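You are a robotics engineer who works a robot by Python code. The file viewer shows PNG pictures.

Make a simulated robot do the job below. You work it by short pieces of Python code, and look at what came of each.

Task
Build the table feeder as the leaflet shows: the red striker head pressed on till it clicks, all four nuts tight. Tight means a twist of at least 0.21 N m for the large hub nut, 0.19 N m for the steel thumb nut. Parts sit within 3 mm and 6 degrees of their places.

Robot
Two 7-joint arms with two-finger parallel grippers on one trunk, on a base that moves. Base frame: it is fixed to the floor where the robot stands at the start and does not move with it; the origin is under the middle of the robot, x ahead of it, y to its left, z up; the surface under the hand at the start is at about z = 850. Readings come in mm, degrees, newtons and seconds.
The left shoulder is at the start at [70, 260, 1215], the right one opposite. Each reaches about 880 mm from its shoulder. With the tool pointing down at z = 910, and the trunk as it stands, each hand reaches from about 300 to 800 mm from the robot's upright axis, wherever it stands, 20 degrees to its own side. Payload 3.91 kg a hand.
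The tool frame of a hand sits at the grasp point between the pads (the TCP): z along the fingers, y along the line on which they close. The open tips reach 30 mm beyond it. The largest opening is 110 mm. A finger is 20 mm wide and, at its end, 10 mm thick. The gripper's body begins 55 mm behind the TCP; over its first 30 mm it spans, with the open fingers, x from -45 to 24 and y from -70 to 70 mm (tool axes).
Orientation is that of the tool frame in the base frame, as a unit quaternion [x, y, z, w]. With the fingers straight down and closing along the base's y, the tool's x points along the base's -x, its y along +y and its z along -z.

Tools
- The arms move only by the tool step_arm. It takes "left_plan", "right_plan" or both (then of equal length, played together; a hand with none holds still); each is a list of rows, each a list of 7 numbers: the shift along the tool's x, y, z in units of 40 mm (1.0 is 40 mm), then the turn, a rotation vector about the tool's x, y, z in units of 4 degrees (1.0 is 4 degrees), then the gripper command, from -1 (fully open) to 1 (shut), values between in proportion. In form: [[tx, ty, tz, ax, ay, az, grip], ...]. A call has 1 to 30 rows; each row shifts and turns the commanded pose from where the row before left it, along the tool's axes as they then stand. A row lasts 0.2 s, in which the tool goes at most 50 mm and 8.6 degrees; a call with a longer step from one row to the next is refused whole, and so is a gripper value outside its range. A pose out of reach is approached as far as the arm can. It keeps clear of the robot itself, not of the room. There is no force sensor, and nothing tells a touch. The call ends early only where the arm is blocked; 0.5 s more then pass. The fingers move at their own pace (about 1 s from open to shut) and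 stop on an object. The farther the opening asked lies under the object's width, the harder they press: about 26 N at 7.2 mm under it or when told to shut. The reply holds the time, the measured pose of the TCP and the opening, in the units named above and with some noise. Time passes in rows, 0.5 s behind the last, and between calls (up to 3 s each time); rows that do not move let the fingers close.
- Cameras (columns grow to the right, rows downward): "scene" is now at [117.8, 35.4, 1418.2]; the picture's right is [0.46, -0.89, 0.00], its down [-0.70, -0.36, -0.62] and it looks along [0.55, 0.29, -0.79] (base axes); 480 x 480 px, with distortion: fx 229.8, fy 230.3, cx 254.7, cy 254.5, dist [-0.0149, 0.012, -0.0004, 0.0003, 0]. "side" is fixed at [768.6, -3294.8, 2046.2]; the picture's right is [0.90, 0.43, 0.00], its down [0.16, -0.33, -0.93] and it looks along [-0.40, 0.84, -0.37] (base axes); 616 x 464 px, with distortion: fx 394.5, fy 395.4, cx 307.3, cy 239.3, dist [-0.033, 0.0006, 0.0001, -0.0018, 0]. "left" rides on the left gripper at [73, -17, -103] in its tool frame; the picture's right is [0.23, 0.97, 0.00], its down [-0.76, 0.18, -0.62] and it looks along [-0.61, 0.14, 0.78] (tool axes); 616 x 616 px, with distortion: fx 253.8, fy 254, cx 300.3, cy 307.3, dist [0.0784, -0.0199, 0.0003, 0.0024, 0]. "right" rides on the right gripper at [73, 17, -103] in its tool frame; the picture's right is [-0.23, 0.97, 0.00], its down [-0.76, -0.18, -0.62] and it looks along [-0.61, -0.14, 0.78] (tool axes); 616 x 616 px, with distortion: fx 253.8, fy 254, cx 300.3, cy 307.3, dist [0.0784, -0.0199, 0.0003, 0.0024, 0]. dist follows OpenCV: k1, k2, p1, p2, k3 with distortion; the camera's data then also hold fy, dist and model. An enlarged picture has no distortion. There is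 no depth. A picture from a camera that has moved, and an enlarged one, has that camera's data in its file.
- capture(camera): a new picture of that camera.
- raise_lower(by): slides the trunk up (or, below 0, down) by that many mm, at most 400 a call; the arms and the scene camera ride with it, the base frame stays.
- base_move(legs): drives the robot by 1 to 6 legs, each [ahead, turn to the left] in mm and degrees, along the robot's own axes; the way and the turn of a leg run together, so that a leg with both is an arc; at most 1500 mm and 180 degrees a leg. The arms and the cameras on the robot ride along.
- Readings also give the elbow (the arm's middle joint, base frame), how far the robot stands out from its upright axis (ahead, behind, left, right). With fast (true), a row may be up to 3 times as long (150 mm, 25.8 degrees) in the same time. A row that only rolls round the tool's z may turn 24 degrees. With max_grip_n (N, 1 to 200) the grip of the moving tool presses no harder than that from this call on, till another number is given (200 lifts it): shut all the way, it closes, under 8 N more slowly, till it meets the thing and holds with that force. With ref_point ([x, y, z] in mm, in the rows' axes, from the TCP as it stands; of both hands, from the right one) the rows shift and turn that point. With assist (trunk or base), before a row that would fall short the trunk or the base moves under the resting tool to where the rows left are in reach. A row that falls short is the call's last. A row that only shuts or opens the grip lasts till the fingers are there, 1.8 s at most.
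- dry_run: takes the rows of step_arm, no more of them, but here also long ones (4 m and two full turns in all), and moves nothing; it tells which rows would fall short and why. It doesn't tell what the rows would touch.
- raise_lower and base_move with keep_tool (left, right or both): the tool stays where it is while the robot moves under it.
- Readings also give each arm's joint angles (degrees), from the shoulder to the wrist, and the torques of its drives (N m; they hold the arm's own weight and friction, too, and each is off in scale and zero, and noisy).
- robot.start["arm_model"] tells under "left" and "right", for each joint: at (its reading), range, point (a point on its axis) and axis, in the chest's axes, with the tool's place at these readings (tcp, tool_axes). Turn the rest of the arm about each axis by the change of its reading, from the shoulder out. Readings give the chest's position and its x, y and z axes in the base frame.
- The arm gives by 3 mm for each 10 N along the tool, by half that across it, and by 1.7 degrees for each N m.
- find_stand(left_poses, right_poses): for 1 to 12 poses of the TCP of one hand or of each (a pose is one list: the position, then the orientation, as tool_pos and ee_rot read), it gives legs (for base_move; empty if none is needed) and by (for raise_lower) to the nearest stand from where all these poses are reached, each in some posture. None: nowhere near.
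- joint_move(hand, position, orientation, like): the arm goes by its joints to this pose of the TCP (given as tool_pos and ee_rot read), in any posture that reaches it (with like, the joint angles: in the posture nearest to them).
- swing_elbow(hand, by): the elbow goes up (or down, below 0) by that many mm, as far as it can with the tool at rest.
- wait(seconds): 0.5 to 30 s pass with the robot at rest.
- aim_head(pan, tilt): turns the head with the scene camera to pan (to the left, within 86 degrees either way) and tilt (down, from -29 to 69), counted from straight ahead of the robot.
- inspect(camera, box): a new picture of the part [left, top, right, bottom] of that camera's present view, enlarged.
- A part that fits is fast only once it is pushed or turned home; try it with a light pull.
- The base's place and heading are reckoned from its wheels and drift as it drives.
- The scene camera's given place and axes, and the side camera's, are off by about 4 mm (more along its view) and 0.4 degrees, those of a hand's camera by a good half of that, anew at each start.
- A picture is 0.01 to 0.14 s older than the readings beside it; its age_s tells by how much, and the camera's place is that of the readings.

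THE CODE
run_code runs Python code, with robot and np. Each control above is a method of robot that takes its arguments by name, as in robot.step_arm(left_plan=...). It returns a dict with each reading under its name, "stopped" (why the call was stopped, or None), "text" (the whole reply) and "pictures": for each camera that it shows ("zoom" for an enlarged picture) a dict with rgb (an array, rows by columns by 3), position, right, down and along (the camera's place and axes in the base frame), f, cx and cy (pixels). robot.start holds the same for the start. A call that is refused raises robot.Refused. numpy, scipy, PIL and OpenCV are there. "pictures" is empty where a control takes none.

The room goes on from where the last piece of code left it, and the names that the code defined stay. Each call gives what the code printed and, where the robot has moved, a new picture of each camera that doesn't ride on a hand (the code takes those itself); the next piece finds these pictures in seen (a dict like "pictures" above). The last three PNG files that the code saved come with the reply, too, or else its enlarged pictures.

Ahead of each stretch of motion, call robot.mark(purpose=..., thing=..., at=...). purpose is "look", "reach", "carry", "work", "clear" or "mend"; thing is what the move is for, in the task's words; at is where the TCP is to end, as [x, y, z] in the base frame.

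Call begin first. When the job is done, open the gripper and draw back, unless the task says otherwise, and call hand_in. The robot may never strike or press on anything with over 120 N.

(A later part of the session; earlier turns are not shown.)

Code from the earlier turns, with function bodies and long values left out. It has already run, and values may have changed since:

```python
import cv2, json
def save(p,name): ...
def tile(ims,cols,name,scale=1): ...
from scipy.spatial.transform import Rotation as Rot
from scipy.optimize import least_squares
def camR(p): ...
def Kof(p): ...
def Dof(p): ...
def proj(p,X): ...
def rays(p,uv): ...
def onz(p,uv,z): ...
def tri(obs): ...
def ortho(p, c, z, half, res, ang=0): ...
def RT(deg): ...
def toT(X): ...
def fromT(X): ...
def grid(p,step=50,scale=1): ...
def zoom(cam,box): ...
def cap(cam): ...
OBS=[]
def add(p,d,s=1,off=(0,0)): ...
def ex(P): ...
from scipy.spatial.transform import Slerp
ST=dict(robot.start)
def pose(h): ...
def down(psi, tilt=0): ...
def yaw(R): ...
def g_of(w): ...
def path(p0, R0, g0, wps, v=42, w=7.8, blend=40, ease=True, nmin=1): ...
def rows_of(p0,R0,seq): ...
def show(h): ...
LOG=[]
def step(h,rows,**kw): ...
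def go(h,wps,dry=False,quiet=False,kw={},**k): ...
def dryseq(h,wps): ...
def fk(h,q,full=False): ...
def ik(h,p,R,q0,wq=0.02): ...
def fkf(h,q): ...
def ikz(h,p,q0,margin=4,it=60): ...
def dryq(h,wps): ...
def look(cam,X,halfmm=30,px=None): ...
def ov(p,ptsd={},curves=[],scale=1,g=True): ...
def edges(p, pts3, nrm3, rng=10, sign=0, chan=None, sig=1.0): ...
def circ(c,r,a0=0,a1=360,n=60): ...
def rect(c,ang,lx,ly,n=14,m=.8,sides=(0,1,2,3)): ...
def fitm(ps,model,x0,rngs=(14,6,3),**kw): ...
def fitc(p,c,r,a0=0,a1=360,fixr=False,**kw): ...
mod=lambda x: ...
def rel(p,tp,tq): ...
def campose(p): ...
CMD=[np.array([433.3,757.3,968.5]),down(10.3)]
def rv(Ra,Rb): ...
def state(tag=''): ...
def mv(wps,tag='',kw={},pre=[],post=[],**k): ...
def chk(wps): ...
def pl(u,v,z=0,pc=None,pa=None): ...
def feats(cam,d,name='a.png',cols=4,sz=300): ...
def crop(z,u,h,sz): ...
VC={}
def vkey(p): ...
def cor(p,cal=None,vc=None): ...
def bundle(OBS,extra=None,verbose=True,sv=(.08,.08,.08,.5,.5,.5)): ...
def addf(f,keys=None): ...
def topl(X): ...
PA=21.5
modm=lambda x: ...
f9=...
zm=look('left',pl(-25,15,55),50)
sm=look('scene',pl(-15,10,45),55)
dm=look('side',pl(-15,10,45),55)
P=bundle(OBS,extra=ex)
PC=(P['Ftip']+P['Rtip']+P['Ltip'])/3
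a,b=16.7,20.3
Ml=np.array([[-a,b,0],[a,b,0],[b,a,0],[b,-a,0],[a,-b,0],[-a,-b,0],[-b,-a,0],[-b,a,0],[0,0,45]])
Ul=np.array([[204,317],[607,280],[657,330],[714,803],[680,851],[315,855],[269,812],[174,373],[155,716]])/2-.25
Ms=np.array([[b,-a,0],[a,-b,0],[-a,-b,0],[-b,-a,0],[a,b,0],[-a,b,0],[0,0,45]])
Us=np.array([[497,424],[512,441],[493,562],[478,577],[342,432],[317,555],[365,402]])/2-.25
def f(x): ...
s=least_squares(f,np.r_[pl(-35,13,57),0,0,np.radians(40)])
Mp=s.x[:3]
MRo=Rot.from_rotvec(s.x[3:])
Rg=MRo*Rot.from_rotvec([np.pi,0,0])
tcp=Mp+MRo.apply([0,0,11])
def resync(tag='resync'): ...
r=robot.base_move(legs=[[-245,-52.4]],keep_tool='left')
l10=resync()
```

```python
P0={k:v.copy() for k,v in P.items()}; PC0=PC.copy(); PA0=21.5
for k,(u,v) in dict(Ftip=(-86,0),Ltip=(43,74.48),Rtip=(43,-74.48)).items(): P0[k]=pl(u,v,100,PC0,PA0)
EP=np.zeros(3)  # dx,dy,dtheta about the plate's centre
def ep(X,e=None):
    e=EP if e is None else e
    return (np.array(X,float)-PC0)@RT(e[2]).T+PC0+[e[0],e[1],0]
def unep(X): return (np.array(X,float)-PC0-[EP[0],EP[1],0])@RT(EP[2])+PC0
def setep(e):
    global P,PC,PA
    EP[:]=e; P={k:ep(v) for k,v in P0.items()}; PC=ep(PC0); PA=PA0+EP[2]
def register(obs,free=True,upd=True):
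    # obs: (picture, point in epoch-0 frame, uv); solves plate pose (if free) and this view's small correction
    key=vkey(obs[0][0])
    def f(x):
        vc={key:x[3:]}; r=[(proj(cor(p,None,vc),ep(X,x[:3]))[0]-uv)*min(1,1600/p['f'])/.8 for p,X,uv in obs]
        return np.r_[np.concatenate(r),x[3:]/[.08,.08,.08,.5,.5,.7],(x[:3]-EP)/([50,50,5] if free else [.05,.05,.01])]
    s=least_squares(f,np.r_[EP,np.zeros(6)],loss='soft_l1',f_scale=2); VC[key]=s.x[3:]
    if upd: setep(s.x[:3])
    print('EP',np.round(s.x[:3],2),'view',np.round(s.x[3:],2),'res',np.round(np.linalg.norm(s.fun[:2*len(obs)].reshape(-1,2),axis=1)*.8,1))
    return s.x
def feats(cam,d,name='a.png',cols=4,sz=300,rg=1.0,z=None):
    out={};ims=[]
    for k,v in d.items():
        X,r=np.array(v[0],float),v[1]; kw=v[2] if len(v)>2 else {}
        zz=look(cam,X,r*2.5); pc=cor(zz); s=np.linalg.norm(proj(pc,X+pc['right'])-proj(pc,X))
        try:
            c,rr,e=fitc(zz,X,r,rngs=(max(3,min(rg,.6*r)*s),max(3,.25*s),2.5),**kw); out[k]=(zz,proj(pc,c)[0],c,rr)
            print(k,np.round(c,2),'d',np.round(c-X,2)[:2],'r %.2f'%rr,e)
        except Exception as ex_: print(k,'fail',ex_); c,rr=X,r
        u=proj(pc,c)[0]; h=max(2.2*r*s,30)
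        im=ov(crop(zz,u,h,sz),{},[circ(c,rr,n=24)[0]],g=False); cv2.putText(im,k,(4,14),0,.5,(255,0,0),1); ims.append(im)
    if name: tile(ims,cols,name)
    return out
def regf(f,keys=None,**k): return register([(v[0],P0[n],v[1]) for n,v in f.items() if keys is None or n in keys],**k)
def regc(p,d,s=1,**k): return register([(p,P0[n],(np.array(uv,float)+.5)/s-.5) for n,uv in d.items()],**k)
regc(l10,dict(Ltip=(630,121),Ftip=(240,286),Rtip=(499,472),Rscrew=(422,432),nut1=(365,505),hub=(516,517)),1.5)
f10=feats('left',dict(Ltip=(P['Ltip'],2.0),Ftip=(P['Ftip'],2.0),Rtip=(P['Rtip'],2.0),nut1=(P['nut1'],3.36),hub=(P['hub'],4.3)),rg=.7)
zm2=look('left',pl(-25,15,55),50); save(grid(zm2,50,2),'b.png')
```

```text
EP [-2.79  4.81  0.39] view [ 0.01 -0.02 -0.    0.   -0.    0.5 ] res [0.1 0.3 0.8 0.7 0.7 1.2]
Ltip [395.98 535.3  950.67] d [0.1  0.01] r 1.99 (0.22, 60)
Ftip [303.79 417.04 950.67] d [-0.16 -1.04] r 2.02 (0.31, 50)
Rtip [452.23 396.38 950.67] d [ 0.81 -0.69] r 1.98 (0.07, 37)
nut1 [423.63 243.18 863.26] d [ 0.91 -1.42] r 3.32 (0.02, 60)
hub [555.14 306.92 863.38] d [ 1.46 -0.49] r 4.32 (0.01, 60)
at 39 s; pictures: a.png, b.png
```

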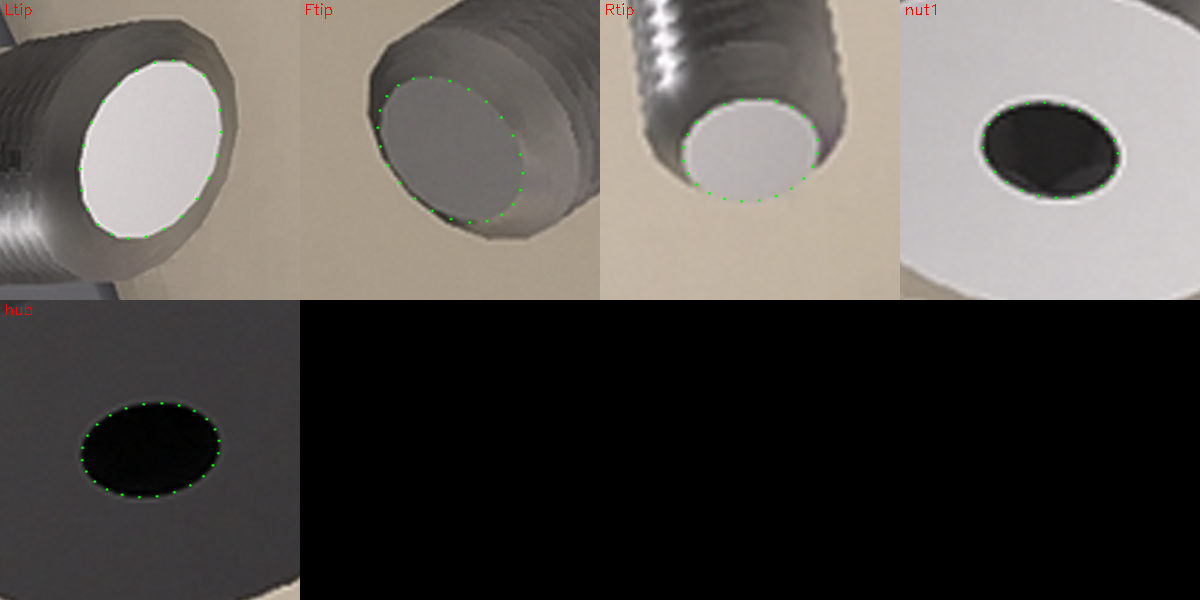

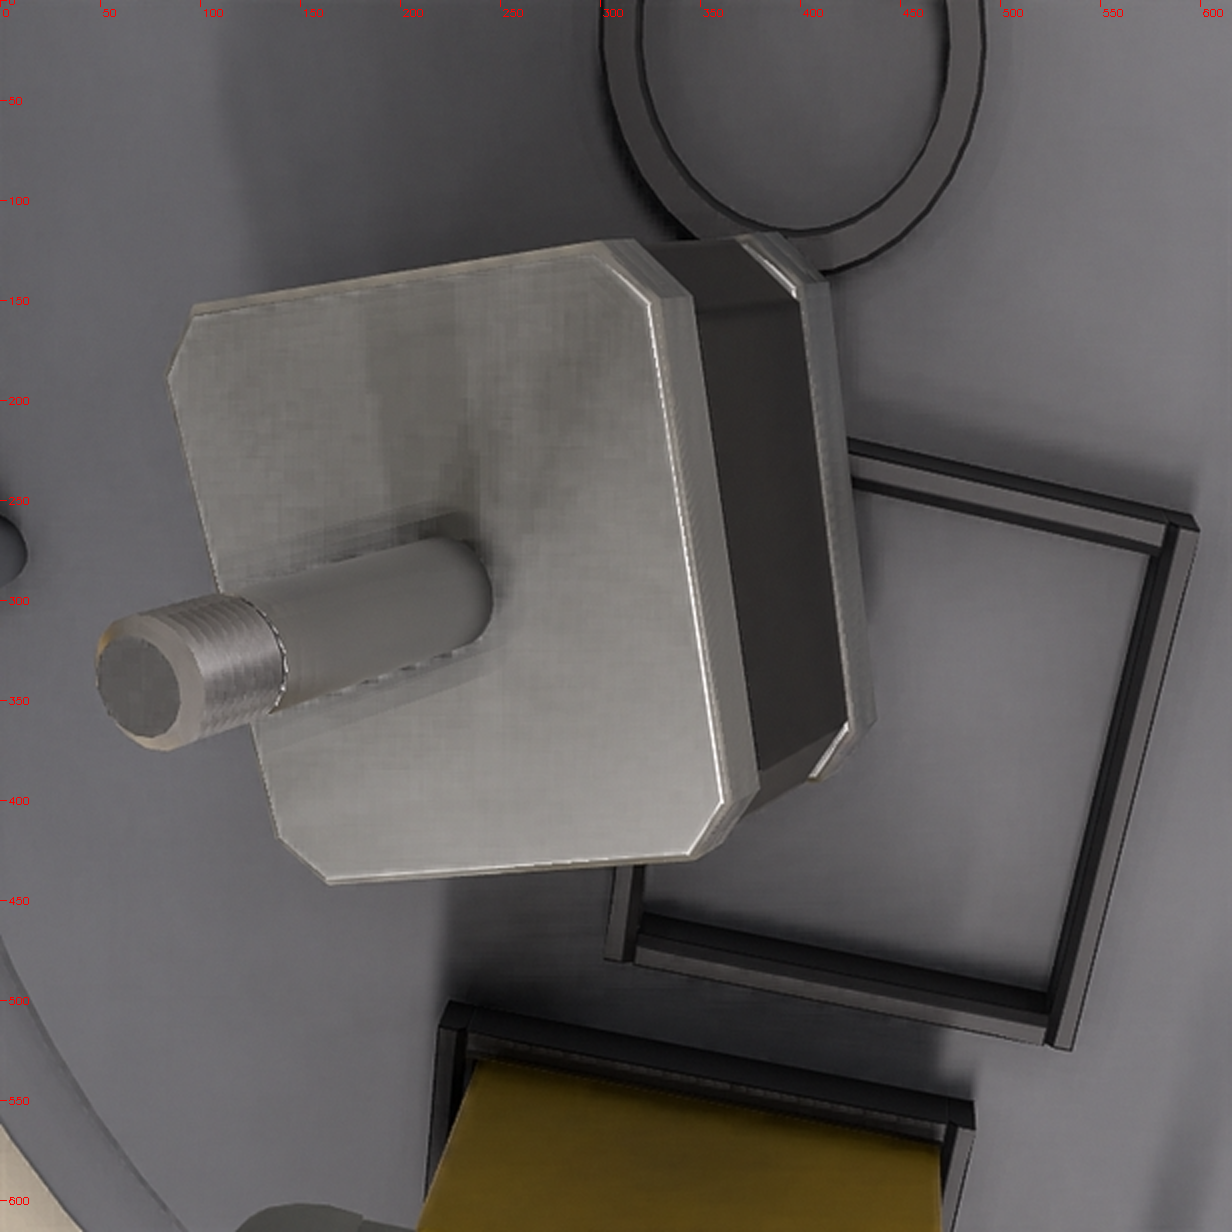

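```python
ob=[(v[0],P0[n],v[1]) for n,v in f10.items()]+[(zm2,P0[n],(np.array(uv)+.5)/2-.5) for n,uv in dict(sqBL=(1199,531),sqBR=(1072,1050),sqFR=(604,959),rectFL=(440,1029),rectBL=(976,1128)).items()]
register(ob)
Mp1=ep(Mp); MR1=Rot.from_rotvec([0,0,np.radians(EP[2])])*MRo
print(np.round(proj(cor(zm2),Mp1+MR1.apply(Ml))*2+.5))
Rg=MR1*Rot.from_rotvec([np.pi,0,0]); tcp=Mp1+MR1.apply([0,0,11]); print(tcp,yaw(Rg))
chk([(tcp+MR1.apply([0,0,75]),Rg),(tcp,Rg),(tcp+[0,0,30],Rg),(pl(0,0,95),down(PA+90)),(pl(0,0,63),down(PA+90)),(pl(0,0,165),down(PA+90)),(P['sol']+[0,0,100],down(PA)),(P['sol']+[0,0,0],down(PA))])
```

```text
EP [-2.74  4.56  0.57] view [ 0.01 -0.   -0.   -0.    0.   -0.59] res [0.2 0.2 0.4 0.9 0.4 0.1 1.2 0.9 2.1 0.3]
[[197. 317.]
 [596. 253.]
 [651. 306.]
 [724. 803.]
 [690. 854.]
 [329. 880.]
 [282. 838.]
 [170. 379.]
 [140. 688.]]
[340.677 447.805 919.301] 41.852428945436046
every row is in reach
at 39 s; pictures: scene, side
```

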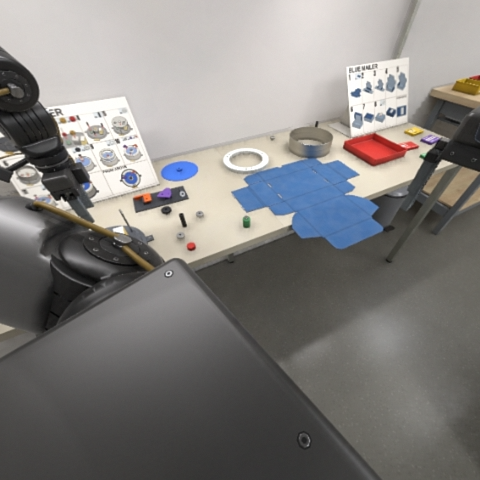

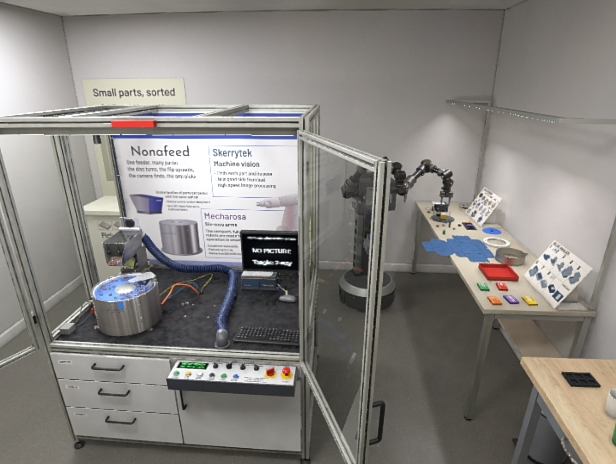

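```python
robot.mark(purpose='mend',thing='motor',at=[float(x) for x in tcp])
l11=mv([(tcp+MR1.apply([0,0,72]),Rg,g_of(57)),(tcp+MR1.apply([0,0,30]),)],'above tilted motor',blend=12,v=30)
zz=look('left',Mp1,40); save(ov(zz,{str(i):x for i,x in enumerate(Mp1+MR1.apply(Ml))},[],1.5),'a.png')
```

```text
above tilted motor t 41.8 cmd [332.3 444.5 947.9] 41.9 | read-cmd [ 0.5  0.2 -0.4] [-0.17  0.07 -0.03] | cam-cmd [-0.8 -0.5 -0.2] [-0.33  0.08  0.11] | w 57.8 
    q [62.9, 142.5, -84.0, 135.2, -61.1, -9.1, -0.4] tq [-8.46, 7.24, 6.39, -0.04, 0.11, -0.27, -0.05] chest z 1160.0
at 42 s; pictures: scene, side, a.png
```

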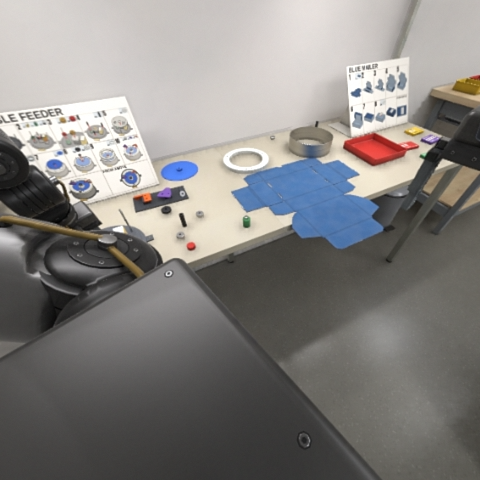

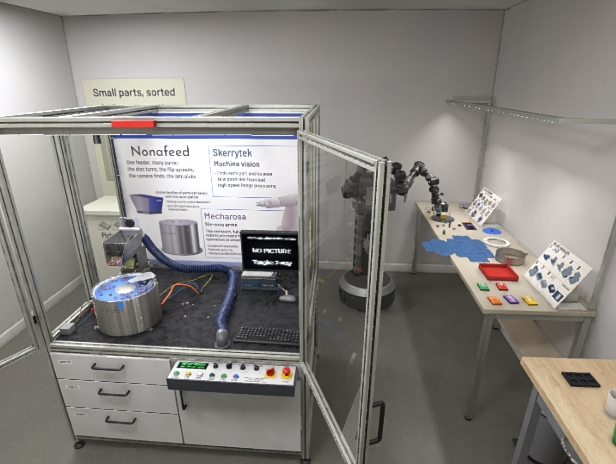

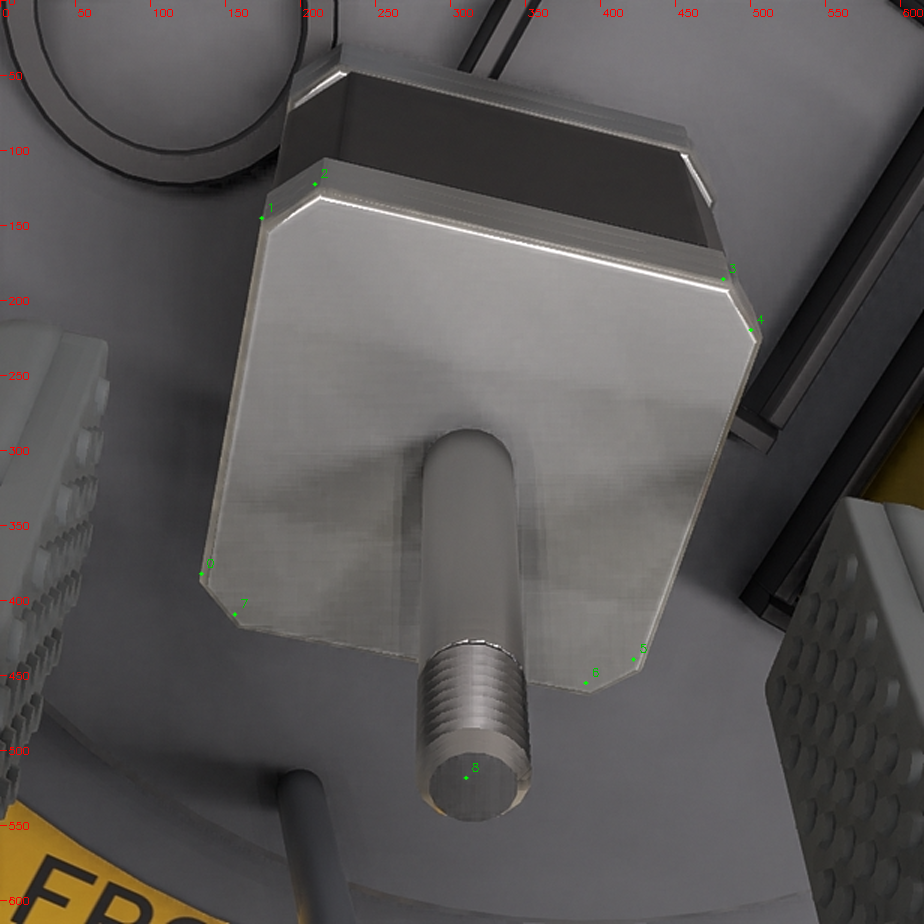

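```python
def release(w,tag='release'):
    mv([],tag,post=[g_of(w)])
    for _ in range(3):
        if ST['left_width']>w-1.5: break
        ST.update(robot.wait(seconds=.5)); print('waited',ST['left_width'])
    assert ST['left_width']>w-1.5
def held(lo,hi):
    for _ in range(2):
        if ST['left_width']<hi: break
        ST.update(robot.wait(seconds=.5)); print('waited',ST['left_width'])
    assert lo<ST['left_width']<hi, ST['left_width']
mv([(tcp+Rg.apply([-.7,.3,0]),)],'regrip',v=16,post=[1]); held(38,43)
tg=pl(-.5,0,0)
l12=mv([(CMD[0]+[2,1,26],),([tg[0],tg[1],946],down(PA+90)),([tg[0],tg[1],938],)],'motor over pocket',blend=12,v=25)
z12=look('left',pl(0,8,45),45); save(grid(z12,50,2),'b.png')
f12=feats('left',dict(Ltip=(P['Ltip'],2.0),Ftip=(P['Ftip'],2.0)))
```

```text
regrip t 44.0 cmd [340.4 447.1 919.1] 41.9 | read-cmd [ 0.7  0.7 -0.9] [-0.09  0.22 -0.12] | cam-cmd [ 0.1 -0.4  0.6] [-0.12  0.13  0.01] | w 41.6 
    q [66.7, 139.4, -90.1, 132.6, -60.4, -13.6, -2.4] tq [-9.05, 6.33, 5.98, -0.22, -0.05, -0.28, -0.07] chest z 1161.3
motor over pocket t 47.0 cmd [383.3 449.7 938. ] 112.1 | read-cmd [-1.4 -1.  -1.5] [ 0.16  0.03 -0.05] | cam-cmd [-1.6 -0.7 -1.4] [ 0.15 -0.03 -0.14] | w 41.6 
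    q [58.8, 130.1, -80.4, 112.8, -68.6, 12.1, 62.2] tq [-5.29, 10.39, 7.6, -1.43, -0.05, 0.05, -0.17] chest z 1160.4
Ltip [394.91 533.84 950.67] d [-0.76 -1.23] r 1.55 (0.72, 37)
Ftip [303.88 417.54 950.67] d [-0.22 -0.05] r 1.96 (0.03, 60)
at 47 s; pictures: scene, side, b.png, a.png
```

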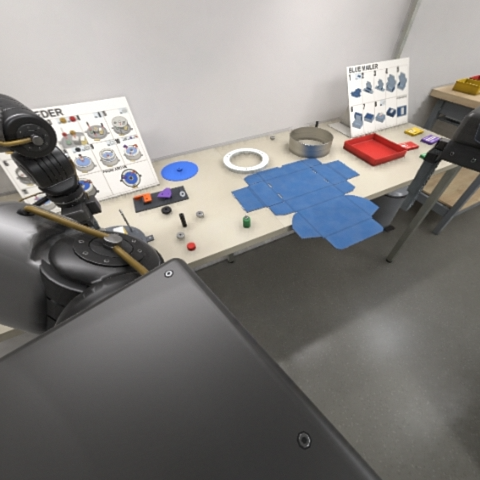

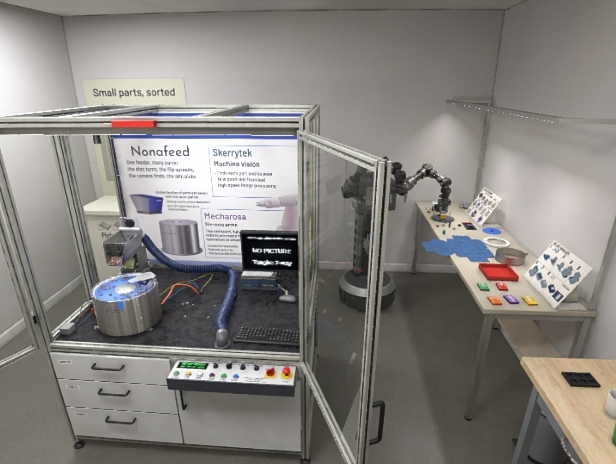

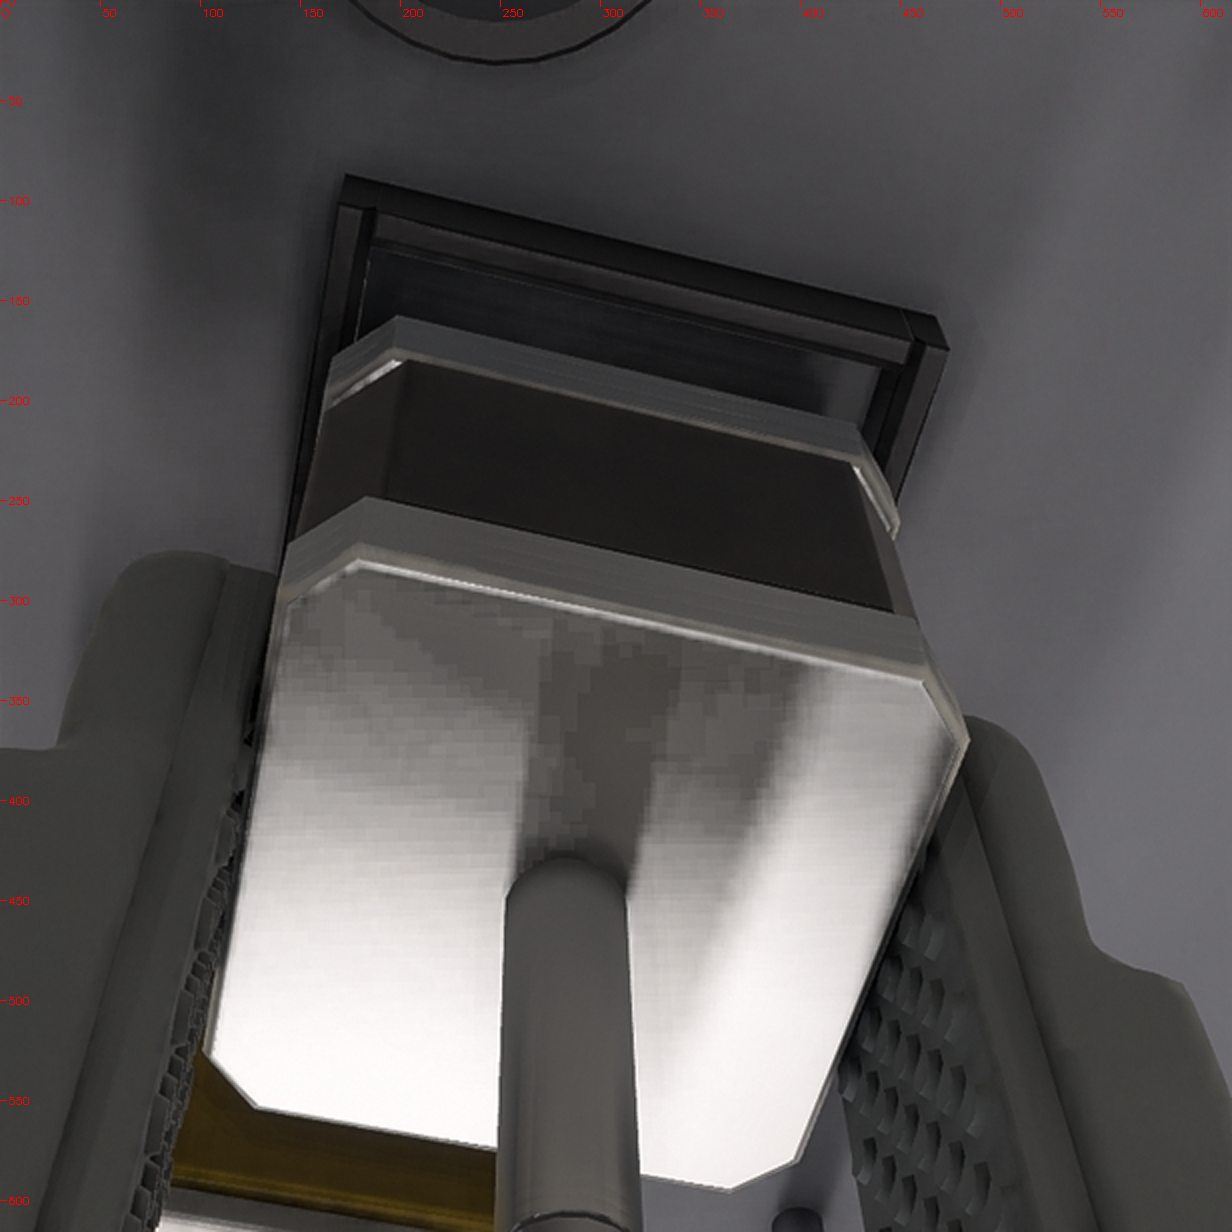

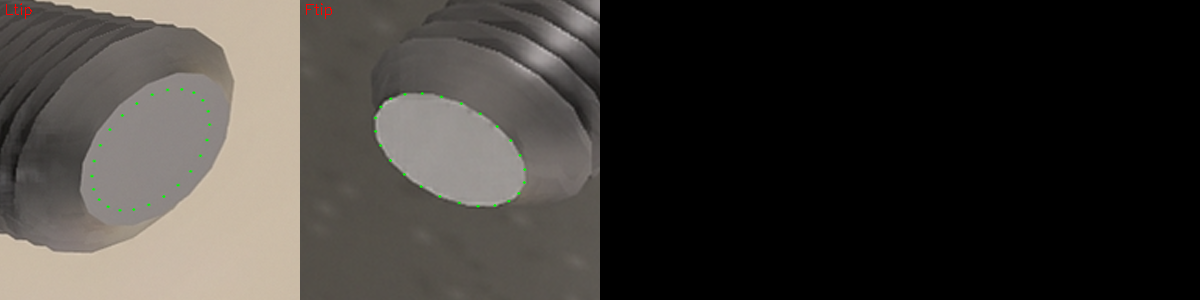

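```python
f12.update(feats('left',dict(Ltip=(f12['Ltip'][2],2.0,dict(fixr=True))),rg=.3))
register([(v[0],P0[n],v[1]) for n,v in f12.items()]+[(z12,P0[n],(np.array(uv)+.5)/2-.5) for n,uv in dict(sqFL=(338,205),sqBL=(950,349)).items()])
Mm=np.array([[-a,b,0],[a,b,0],[b,a,0],[b,-a,0],[a,-b,0],[-a,-b,0],[-b,-a,0],[-b,a,0],[-17,21,-39],[17,21,-39]]); Um=np.array([[358,561],[923,681],[964,741],[795,1159],[728,1188],[257,1105],[211,1056],[287,604],[396,316],[857,424]])/2-.25
def f(x):
    R=Rot.from_rotvec(np.radians(x[3:])); return (proj(cor(z12),pl(0,0,0)+(x[:3]+R.apply(Mm))@RT(PA).T)-Um).ravel()
s=least_squares(f,[0,0,77,0,0,0]); print(s.x,np.round(s.fun,1),'bottom',s.x[:3]+Rot.from_rotvec(np.radians(s.x[3:])).apply([0,0,-39]))
```

```text
Ltip [395.04 533.91 950.67] d [0.13 0.07] r 2.00 (0.64, 51)
EP [-3.16  3.61  0.43] view [-0.    0.01  0.    0.    0.    0.64] res [0.1 0.1 0.8 0.8]
[-1.581  1.478 75.267  0.078  0.198 -0.139] [ 0.7 -1.3  0.1 -0.4 -2.   2.3 -0.1  0.4  1.3  0.5  0.7  0.6  0.6 -0.1 -0.3 -0.6  0.2 -0.5 -1.  -0.8] bottom [-1.716  1.532 36.268]
at 47 s; pictures: a.png
```

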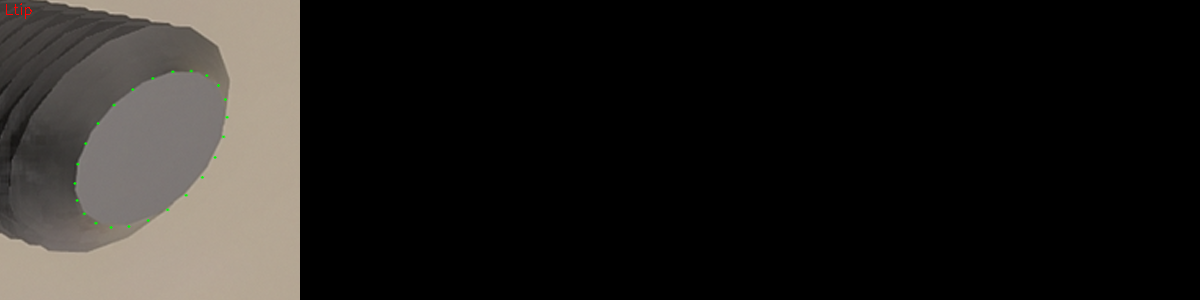

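```python
d=RT(PA)@np.array([1.6,-1.7,0]); t0=CMD[0]+d
mv([(t0+[0,0,-10],),(t0+[0,0,-24],)],'motor in',v=8,blend=3)
z13=look('left',pl(0,8,30),45)
xm,e=fitm([z13],lambda x:rect(pl(x[0],x[1],x[2]),PA+x[3],40.7,40.7,m=.65),[0,0,52.3,0]); print(xm,e)
save(ov(z13,{},[rect(pl(*xm[:3]),PA+xm[3],40.7,40.7,m=.65)[0]],1.5),'a.png')
```

```text
motor in t 48.3 cmd [385.5 448.7 914. ] 112.1 | read-cmd [ 0.  -1.2  0.1] [ 0.32  0.06 -0.05] | cam-cmd [-0.3 -1.2  1. ] [0.23 0.   0.04] | w 41.6 
    q [61.3, 128.1, -84.3, 111.9, -67.6, 9.4, 62.1] tq [-4.05, 8.6, 8.67, -0.78, 0.7, 0.11, -0.19] chest z 1160.3
[ 1.056 -1.664 52.409 -0.215] (0.22, 45)
at 48 s; pictures: scene, side, a.png
```

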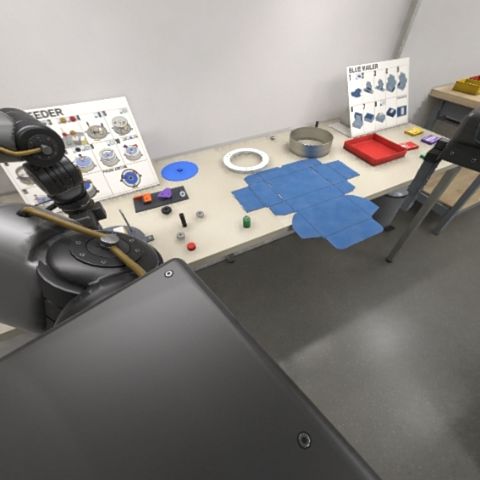

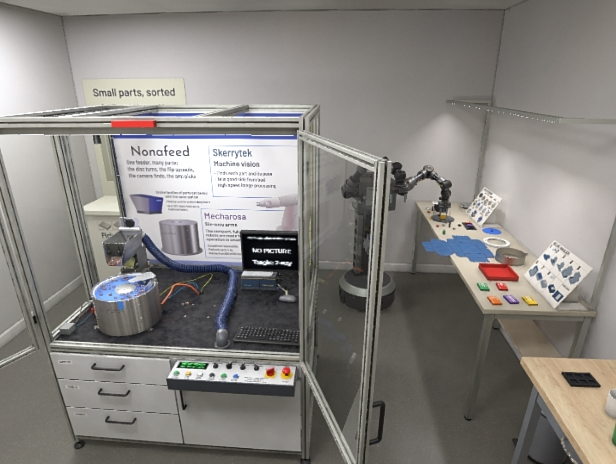

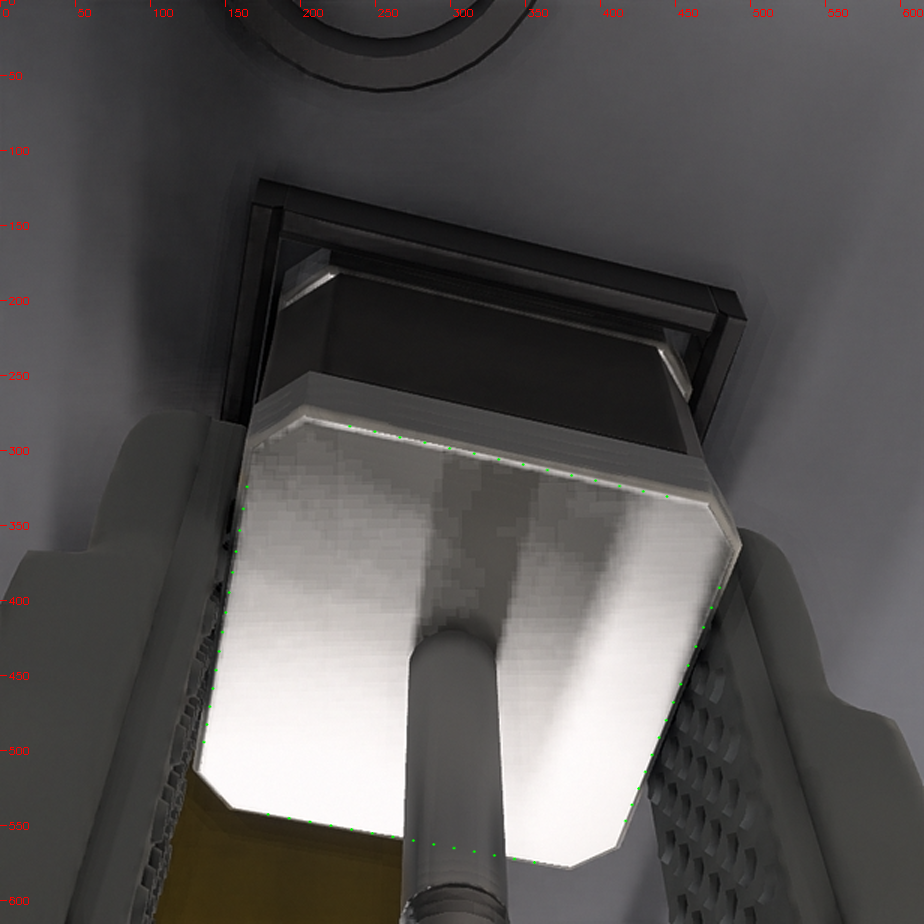

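```python
f13=feats('left',dict(Ltip=(P['Ltip'],2.0,dict(fixr=True)),Ftip=(P['Ftip'],2.0,dict(fixr=True))),rg=1.2)
register([(v[0],P0[n],v[1]) for n,v in f13.items()]+[(z13,P0[n],(np.array(uv)+.5)/1.5-.5) for n,uv in dict(sqFL=(252,204),sqBL=(746,321)).items()])
Um=np.array([[304,417],[708,504],[739,546],[617,846],[569,867],[233,808],[198,771],[252,449]])/1.5-.17
def f(x):
    R=Rot.from_rotvec(np.radians(x[3:])); return (proj(cor(z13),pl(0,0,0)+(x[:3]+R.apply(Mm[:8]))@RT(PA).T)-Um).ravel()
s=least_squares(f,[0,0,52,0,0,0]); print(s.x,np.round(s.fun,1))
```

```text
Ltip [395.54 533.6  950.67] d [ 0.08 -0.5 ] r 2.00 (0.73, 45)
Ftip [304.6  416.85 950.67] d [0.99 0.03] r 2.00 (0.42, 58)
EP [-2.42  3.2   0.58] view [ 0.11  0.1  -0.   -0.    0.    0.29] res [0.2 0.3 0.8 0.9]
[ 0.464 -0.284 53.684  0.738  0.638 -0.12 ] [ 0.2 -0.5  1.1 -0.9 -1.9  2.2 -0.1 -0.6  1.3 -0.6 -0.8  0.1  0.4  0.9 -0.2 -0.5]
at 48 s; pictures: a.png
```

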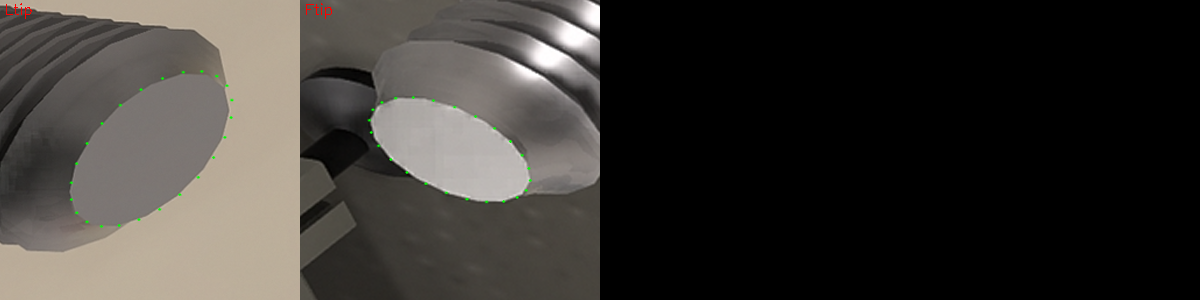

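```python
robot.mark(purpose='clear',thing='motor',at=[385,449,1005])
release(56)
S=P['sol']; print(S)
robot.mark(purpose='reach',thing='green solenoid',at=[S[0],S[1],893])
l14=mv([(CMD[0]*[1,1,0]+[0,0,1008],),((S[0]-15,S[1]+70,1008),None,g_of(52)),((S[0],S[1],945),)],'solenoid hover',blend=35)
z14=look('left',S-[0,0,20],35); s14=look('scene',S-[0,0,20],35); d14=look('side',pl(0,0,50),60)
tile([grid(l14),grid(z14),grid(s14),d14],2,'a.png')
```

```text
release t 49.1 cmd [385.5 448.7 914. ] 112.1 | read-cmd [-0.3 -1.6  0.8] [-0.19  0.13  0.11] | cam-cmd [-0.5 -1.8  1.6] [-0.25  0.13  0.01] | w 55.4 
    q [61.4, 128.1, -84.3, 111.6, -67.5, 10.0, 61.8] tq [-4.45, 10.11, 6.29, -0.86, -0.05, 0.13, -0.09] chest z 1160.3
[457.566  34.249 895.405]
solenoid hover t 52.6 cmd [457.6  34.2 945. ] 112.1 | read-cmd [-0.7  0.4 -1.4] [ 0.13 -0.22  0.11] | cam-cmd [-2.6  0.4  0.5] [ 0.05 -0.09  0.09] | w 51.8 
    q [-40.4, 129.4, 16.9, 106.9, -52.9, 19.2, 119.0] tq [16.03, 10.51, 5.1, -1.82, -0.07, -0.01, -0.12] chest z 1160.1
at 53 s; pictures: scene, side, a.png
```

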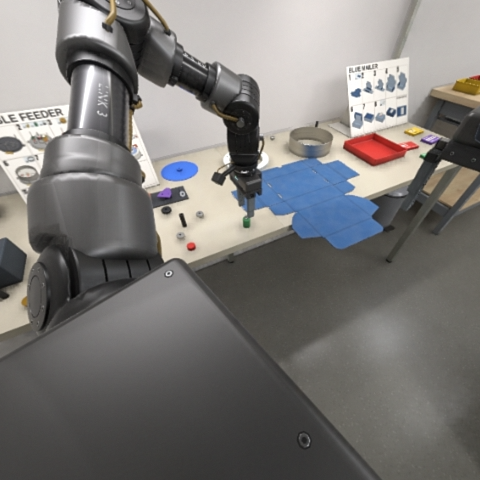

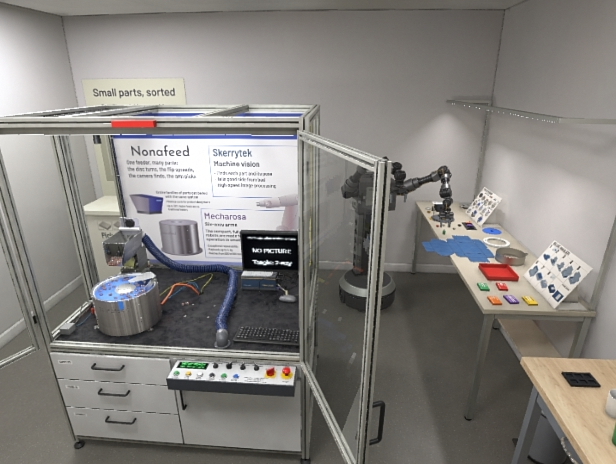

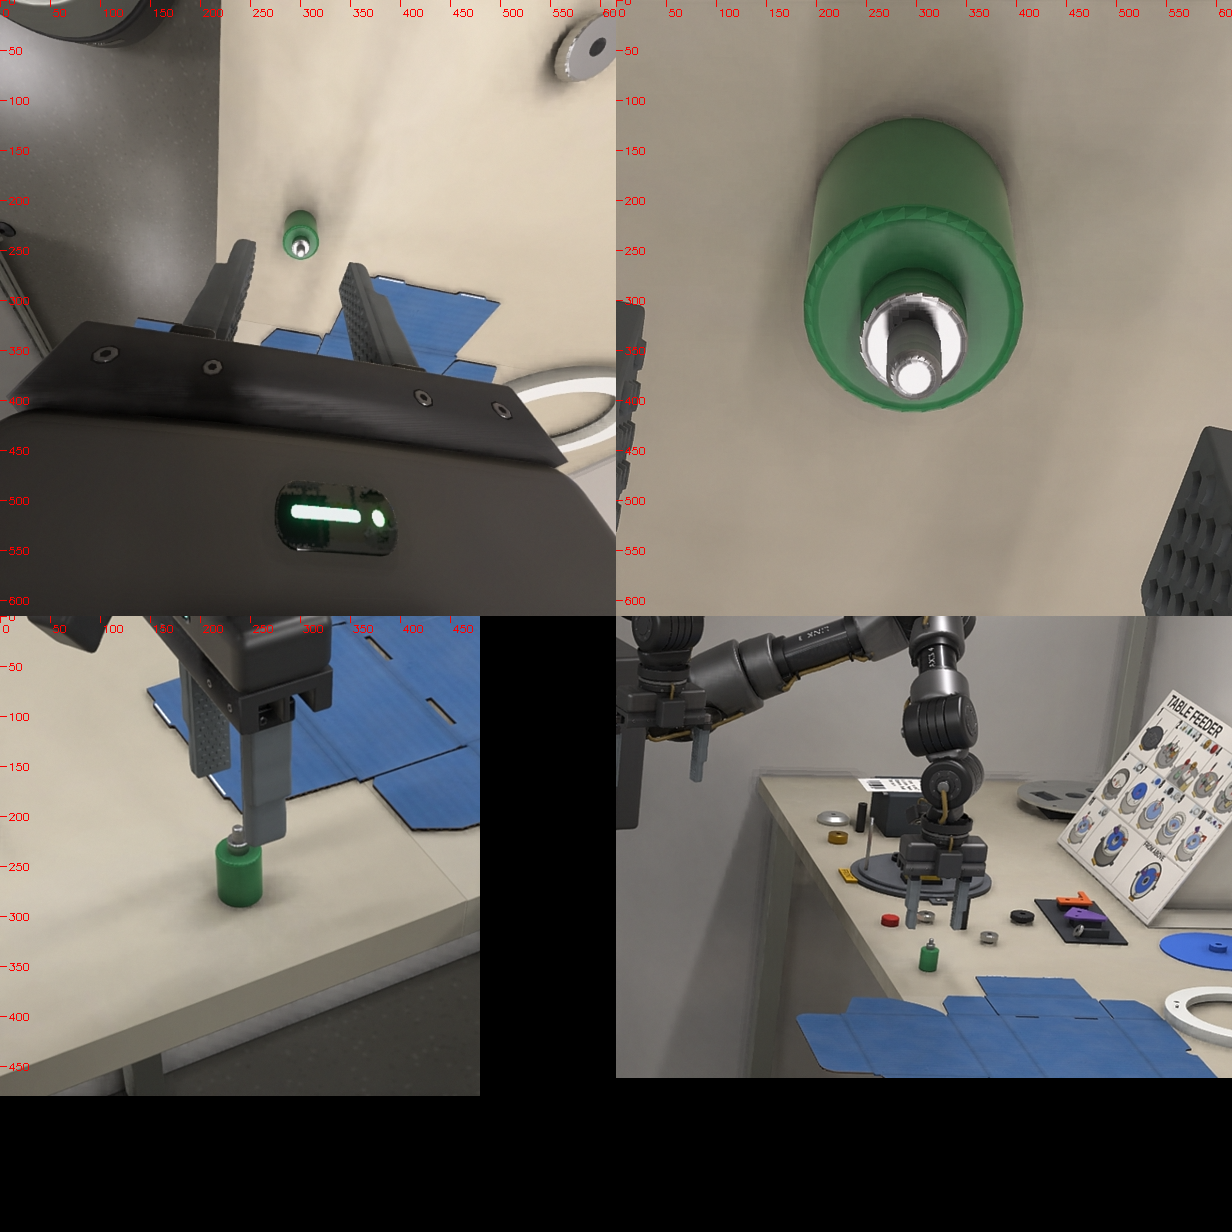

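```python
def toolof(p):
    pos,R=campose(p); w=VC.get(vkey(p))
    if w is not None:
        piv=np.array(p['position'])+camR(p)[2]*125; Q=Rot.from_rotvec(np.radians(w[:3])); pos=piv+Q.apply(pos-piv)+w[3:]; R=Q*R
    return pos,R
def facing(p,X): d=np.array(p['position'])-X; return np.degrees(np.arctan2(d[1],d[0]))
def guess(p,uv,z): return onz(cor(p),uv,z)[0]
fa=facing(z14,S)
c1,r1,e=fitc(z14,guess(z14,[297,379],895.5),1.7,rngs=(5,3)); print('tip',c1,r1,e)
c2,r2,e=fitc(z14,np.r_[c1[:2],850.6],12.5,fa-70,fa+70,rngs=(12,5,3)); print('bottom',c2,r2,e)
c3,r3,e=fitc(z14,np.r_[c1[:2],880.5],12.5,fa+90,fa+270,rngs=(12,5,3)); print('top far',c3,r3,e)
c4,r4,e=fitc(z14,np.r_[c1[:2],888],5,rngs=(8,5,3)); print('collar',c4,r4,e)
print(toolof(z14)[0])
save(ov(z14,{},[circ(c1,r1)[0],circ(c2,r2)[0],circ(c3,r3)[0],circ(c4,r4)[0]],1.5),'a.png')
```

```text
tip [456.157  34.055 895.5  ] 1.7499399912029232 (0.2, 56)
bottom [455.939  34.134 850.6  ] 12.67803868686781 (0.2, 55)
top far [455.737  34.495 880.5  ] 12.509910898020074 (0.23, 60)
collar [456.029  34.203 888.   ] 5.129746527099993 (0.26, 48)
[454.989  34.619 945.512]
at 53 s; pictures: a.png
```

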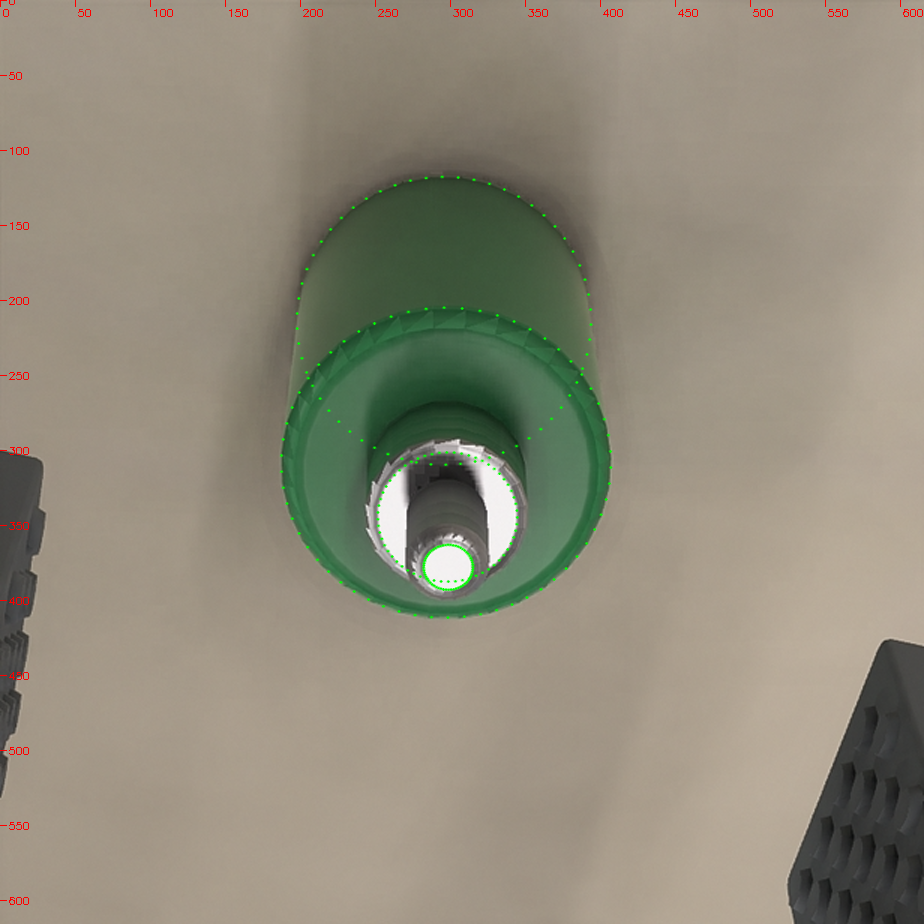

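```python
mv([(CMD[0]+[1.0,-.4,893.5-CMD[0][2]],None,g_of(42))],'grip solenoid',v=24,post=[1]); held(22,27)
zs=look('left',np.r_[456,34,880],30)
tg=pl(-18,52,0)
robot.mark(purpose='carry',thing='green solenoid',at=[tg[0],tg[1],906])
l15=mv([(CMD[0]*[1,1,0]+[0,0,1018],),([tg[0]+.5,tg[1]+1,1018],),([tg[0]+.5,tg[1]+1,932],)],'solenoid over pocket',blend=40)
z15=look('left',pl(-18,55,40),35); save(grid(z15,50,2),'b.png'); save(grid(l15,50,1.5),'c.png')
f15=feats('left',dict(Ltip=(P['Ltip'],2.0,dict(fixr=True)),Ftip=(P['Ftip'],2.0,dict(fixr=True))),rg=1.2)
```

```text
grip solenoid t 54.5 cmd [458.6  33.8 893.5] 112.1 | read-cmd [ 0.9 -0.  -0.7] [ 0.09 -0.06  0.27] | cam-cmd [1.1 0.1 0.8] [ 0.19 -0.06  0.18] | w 23.5 
    q [-48.4, 128.8, 17.5, 105.1, -48.2, 14.8, 118.9] tq [16.55, 9.73, 5.24, -1.25, -0.05, 0.01, -0.04] chest z 1160.1
solenoid over pocket t 58.6 cmd [348.4 491.  932. ] 112.1 | read-cmd [-0.5 -3.3 -1.9] [0.16 0.03 0.11] | cam-cmd [-0.7 -1.8 -0.9] [ 0.12 -0.01  0.14] | w 23.5 
    q [55.4, 136.3, -88.0, 113.6, -59.3, 13.2, 57.1] tq [-7.05, 11.0, 6.63, -1.06, -0.08, -0.03, 0.0] chest z 1160.0
Ltip [394.92 534.52 950.67] d [-1.05  0.81] r 2.00 (0.43, 53)
Ftip [305.35 415.75 950.67] d [ 0.93 -0.45] r 2.00 (0.63, 41)
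at 59 s; pictures: scene, side, b.png, c.png, a.png
```

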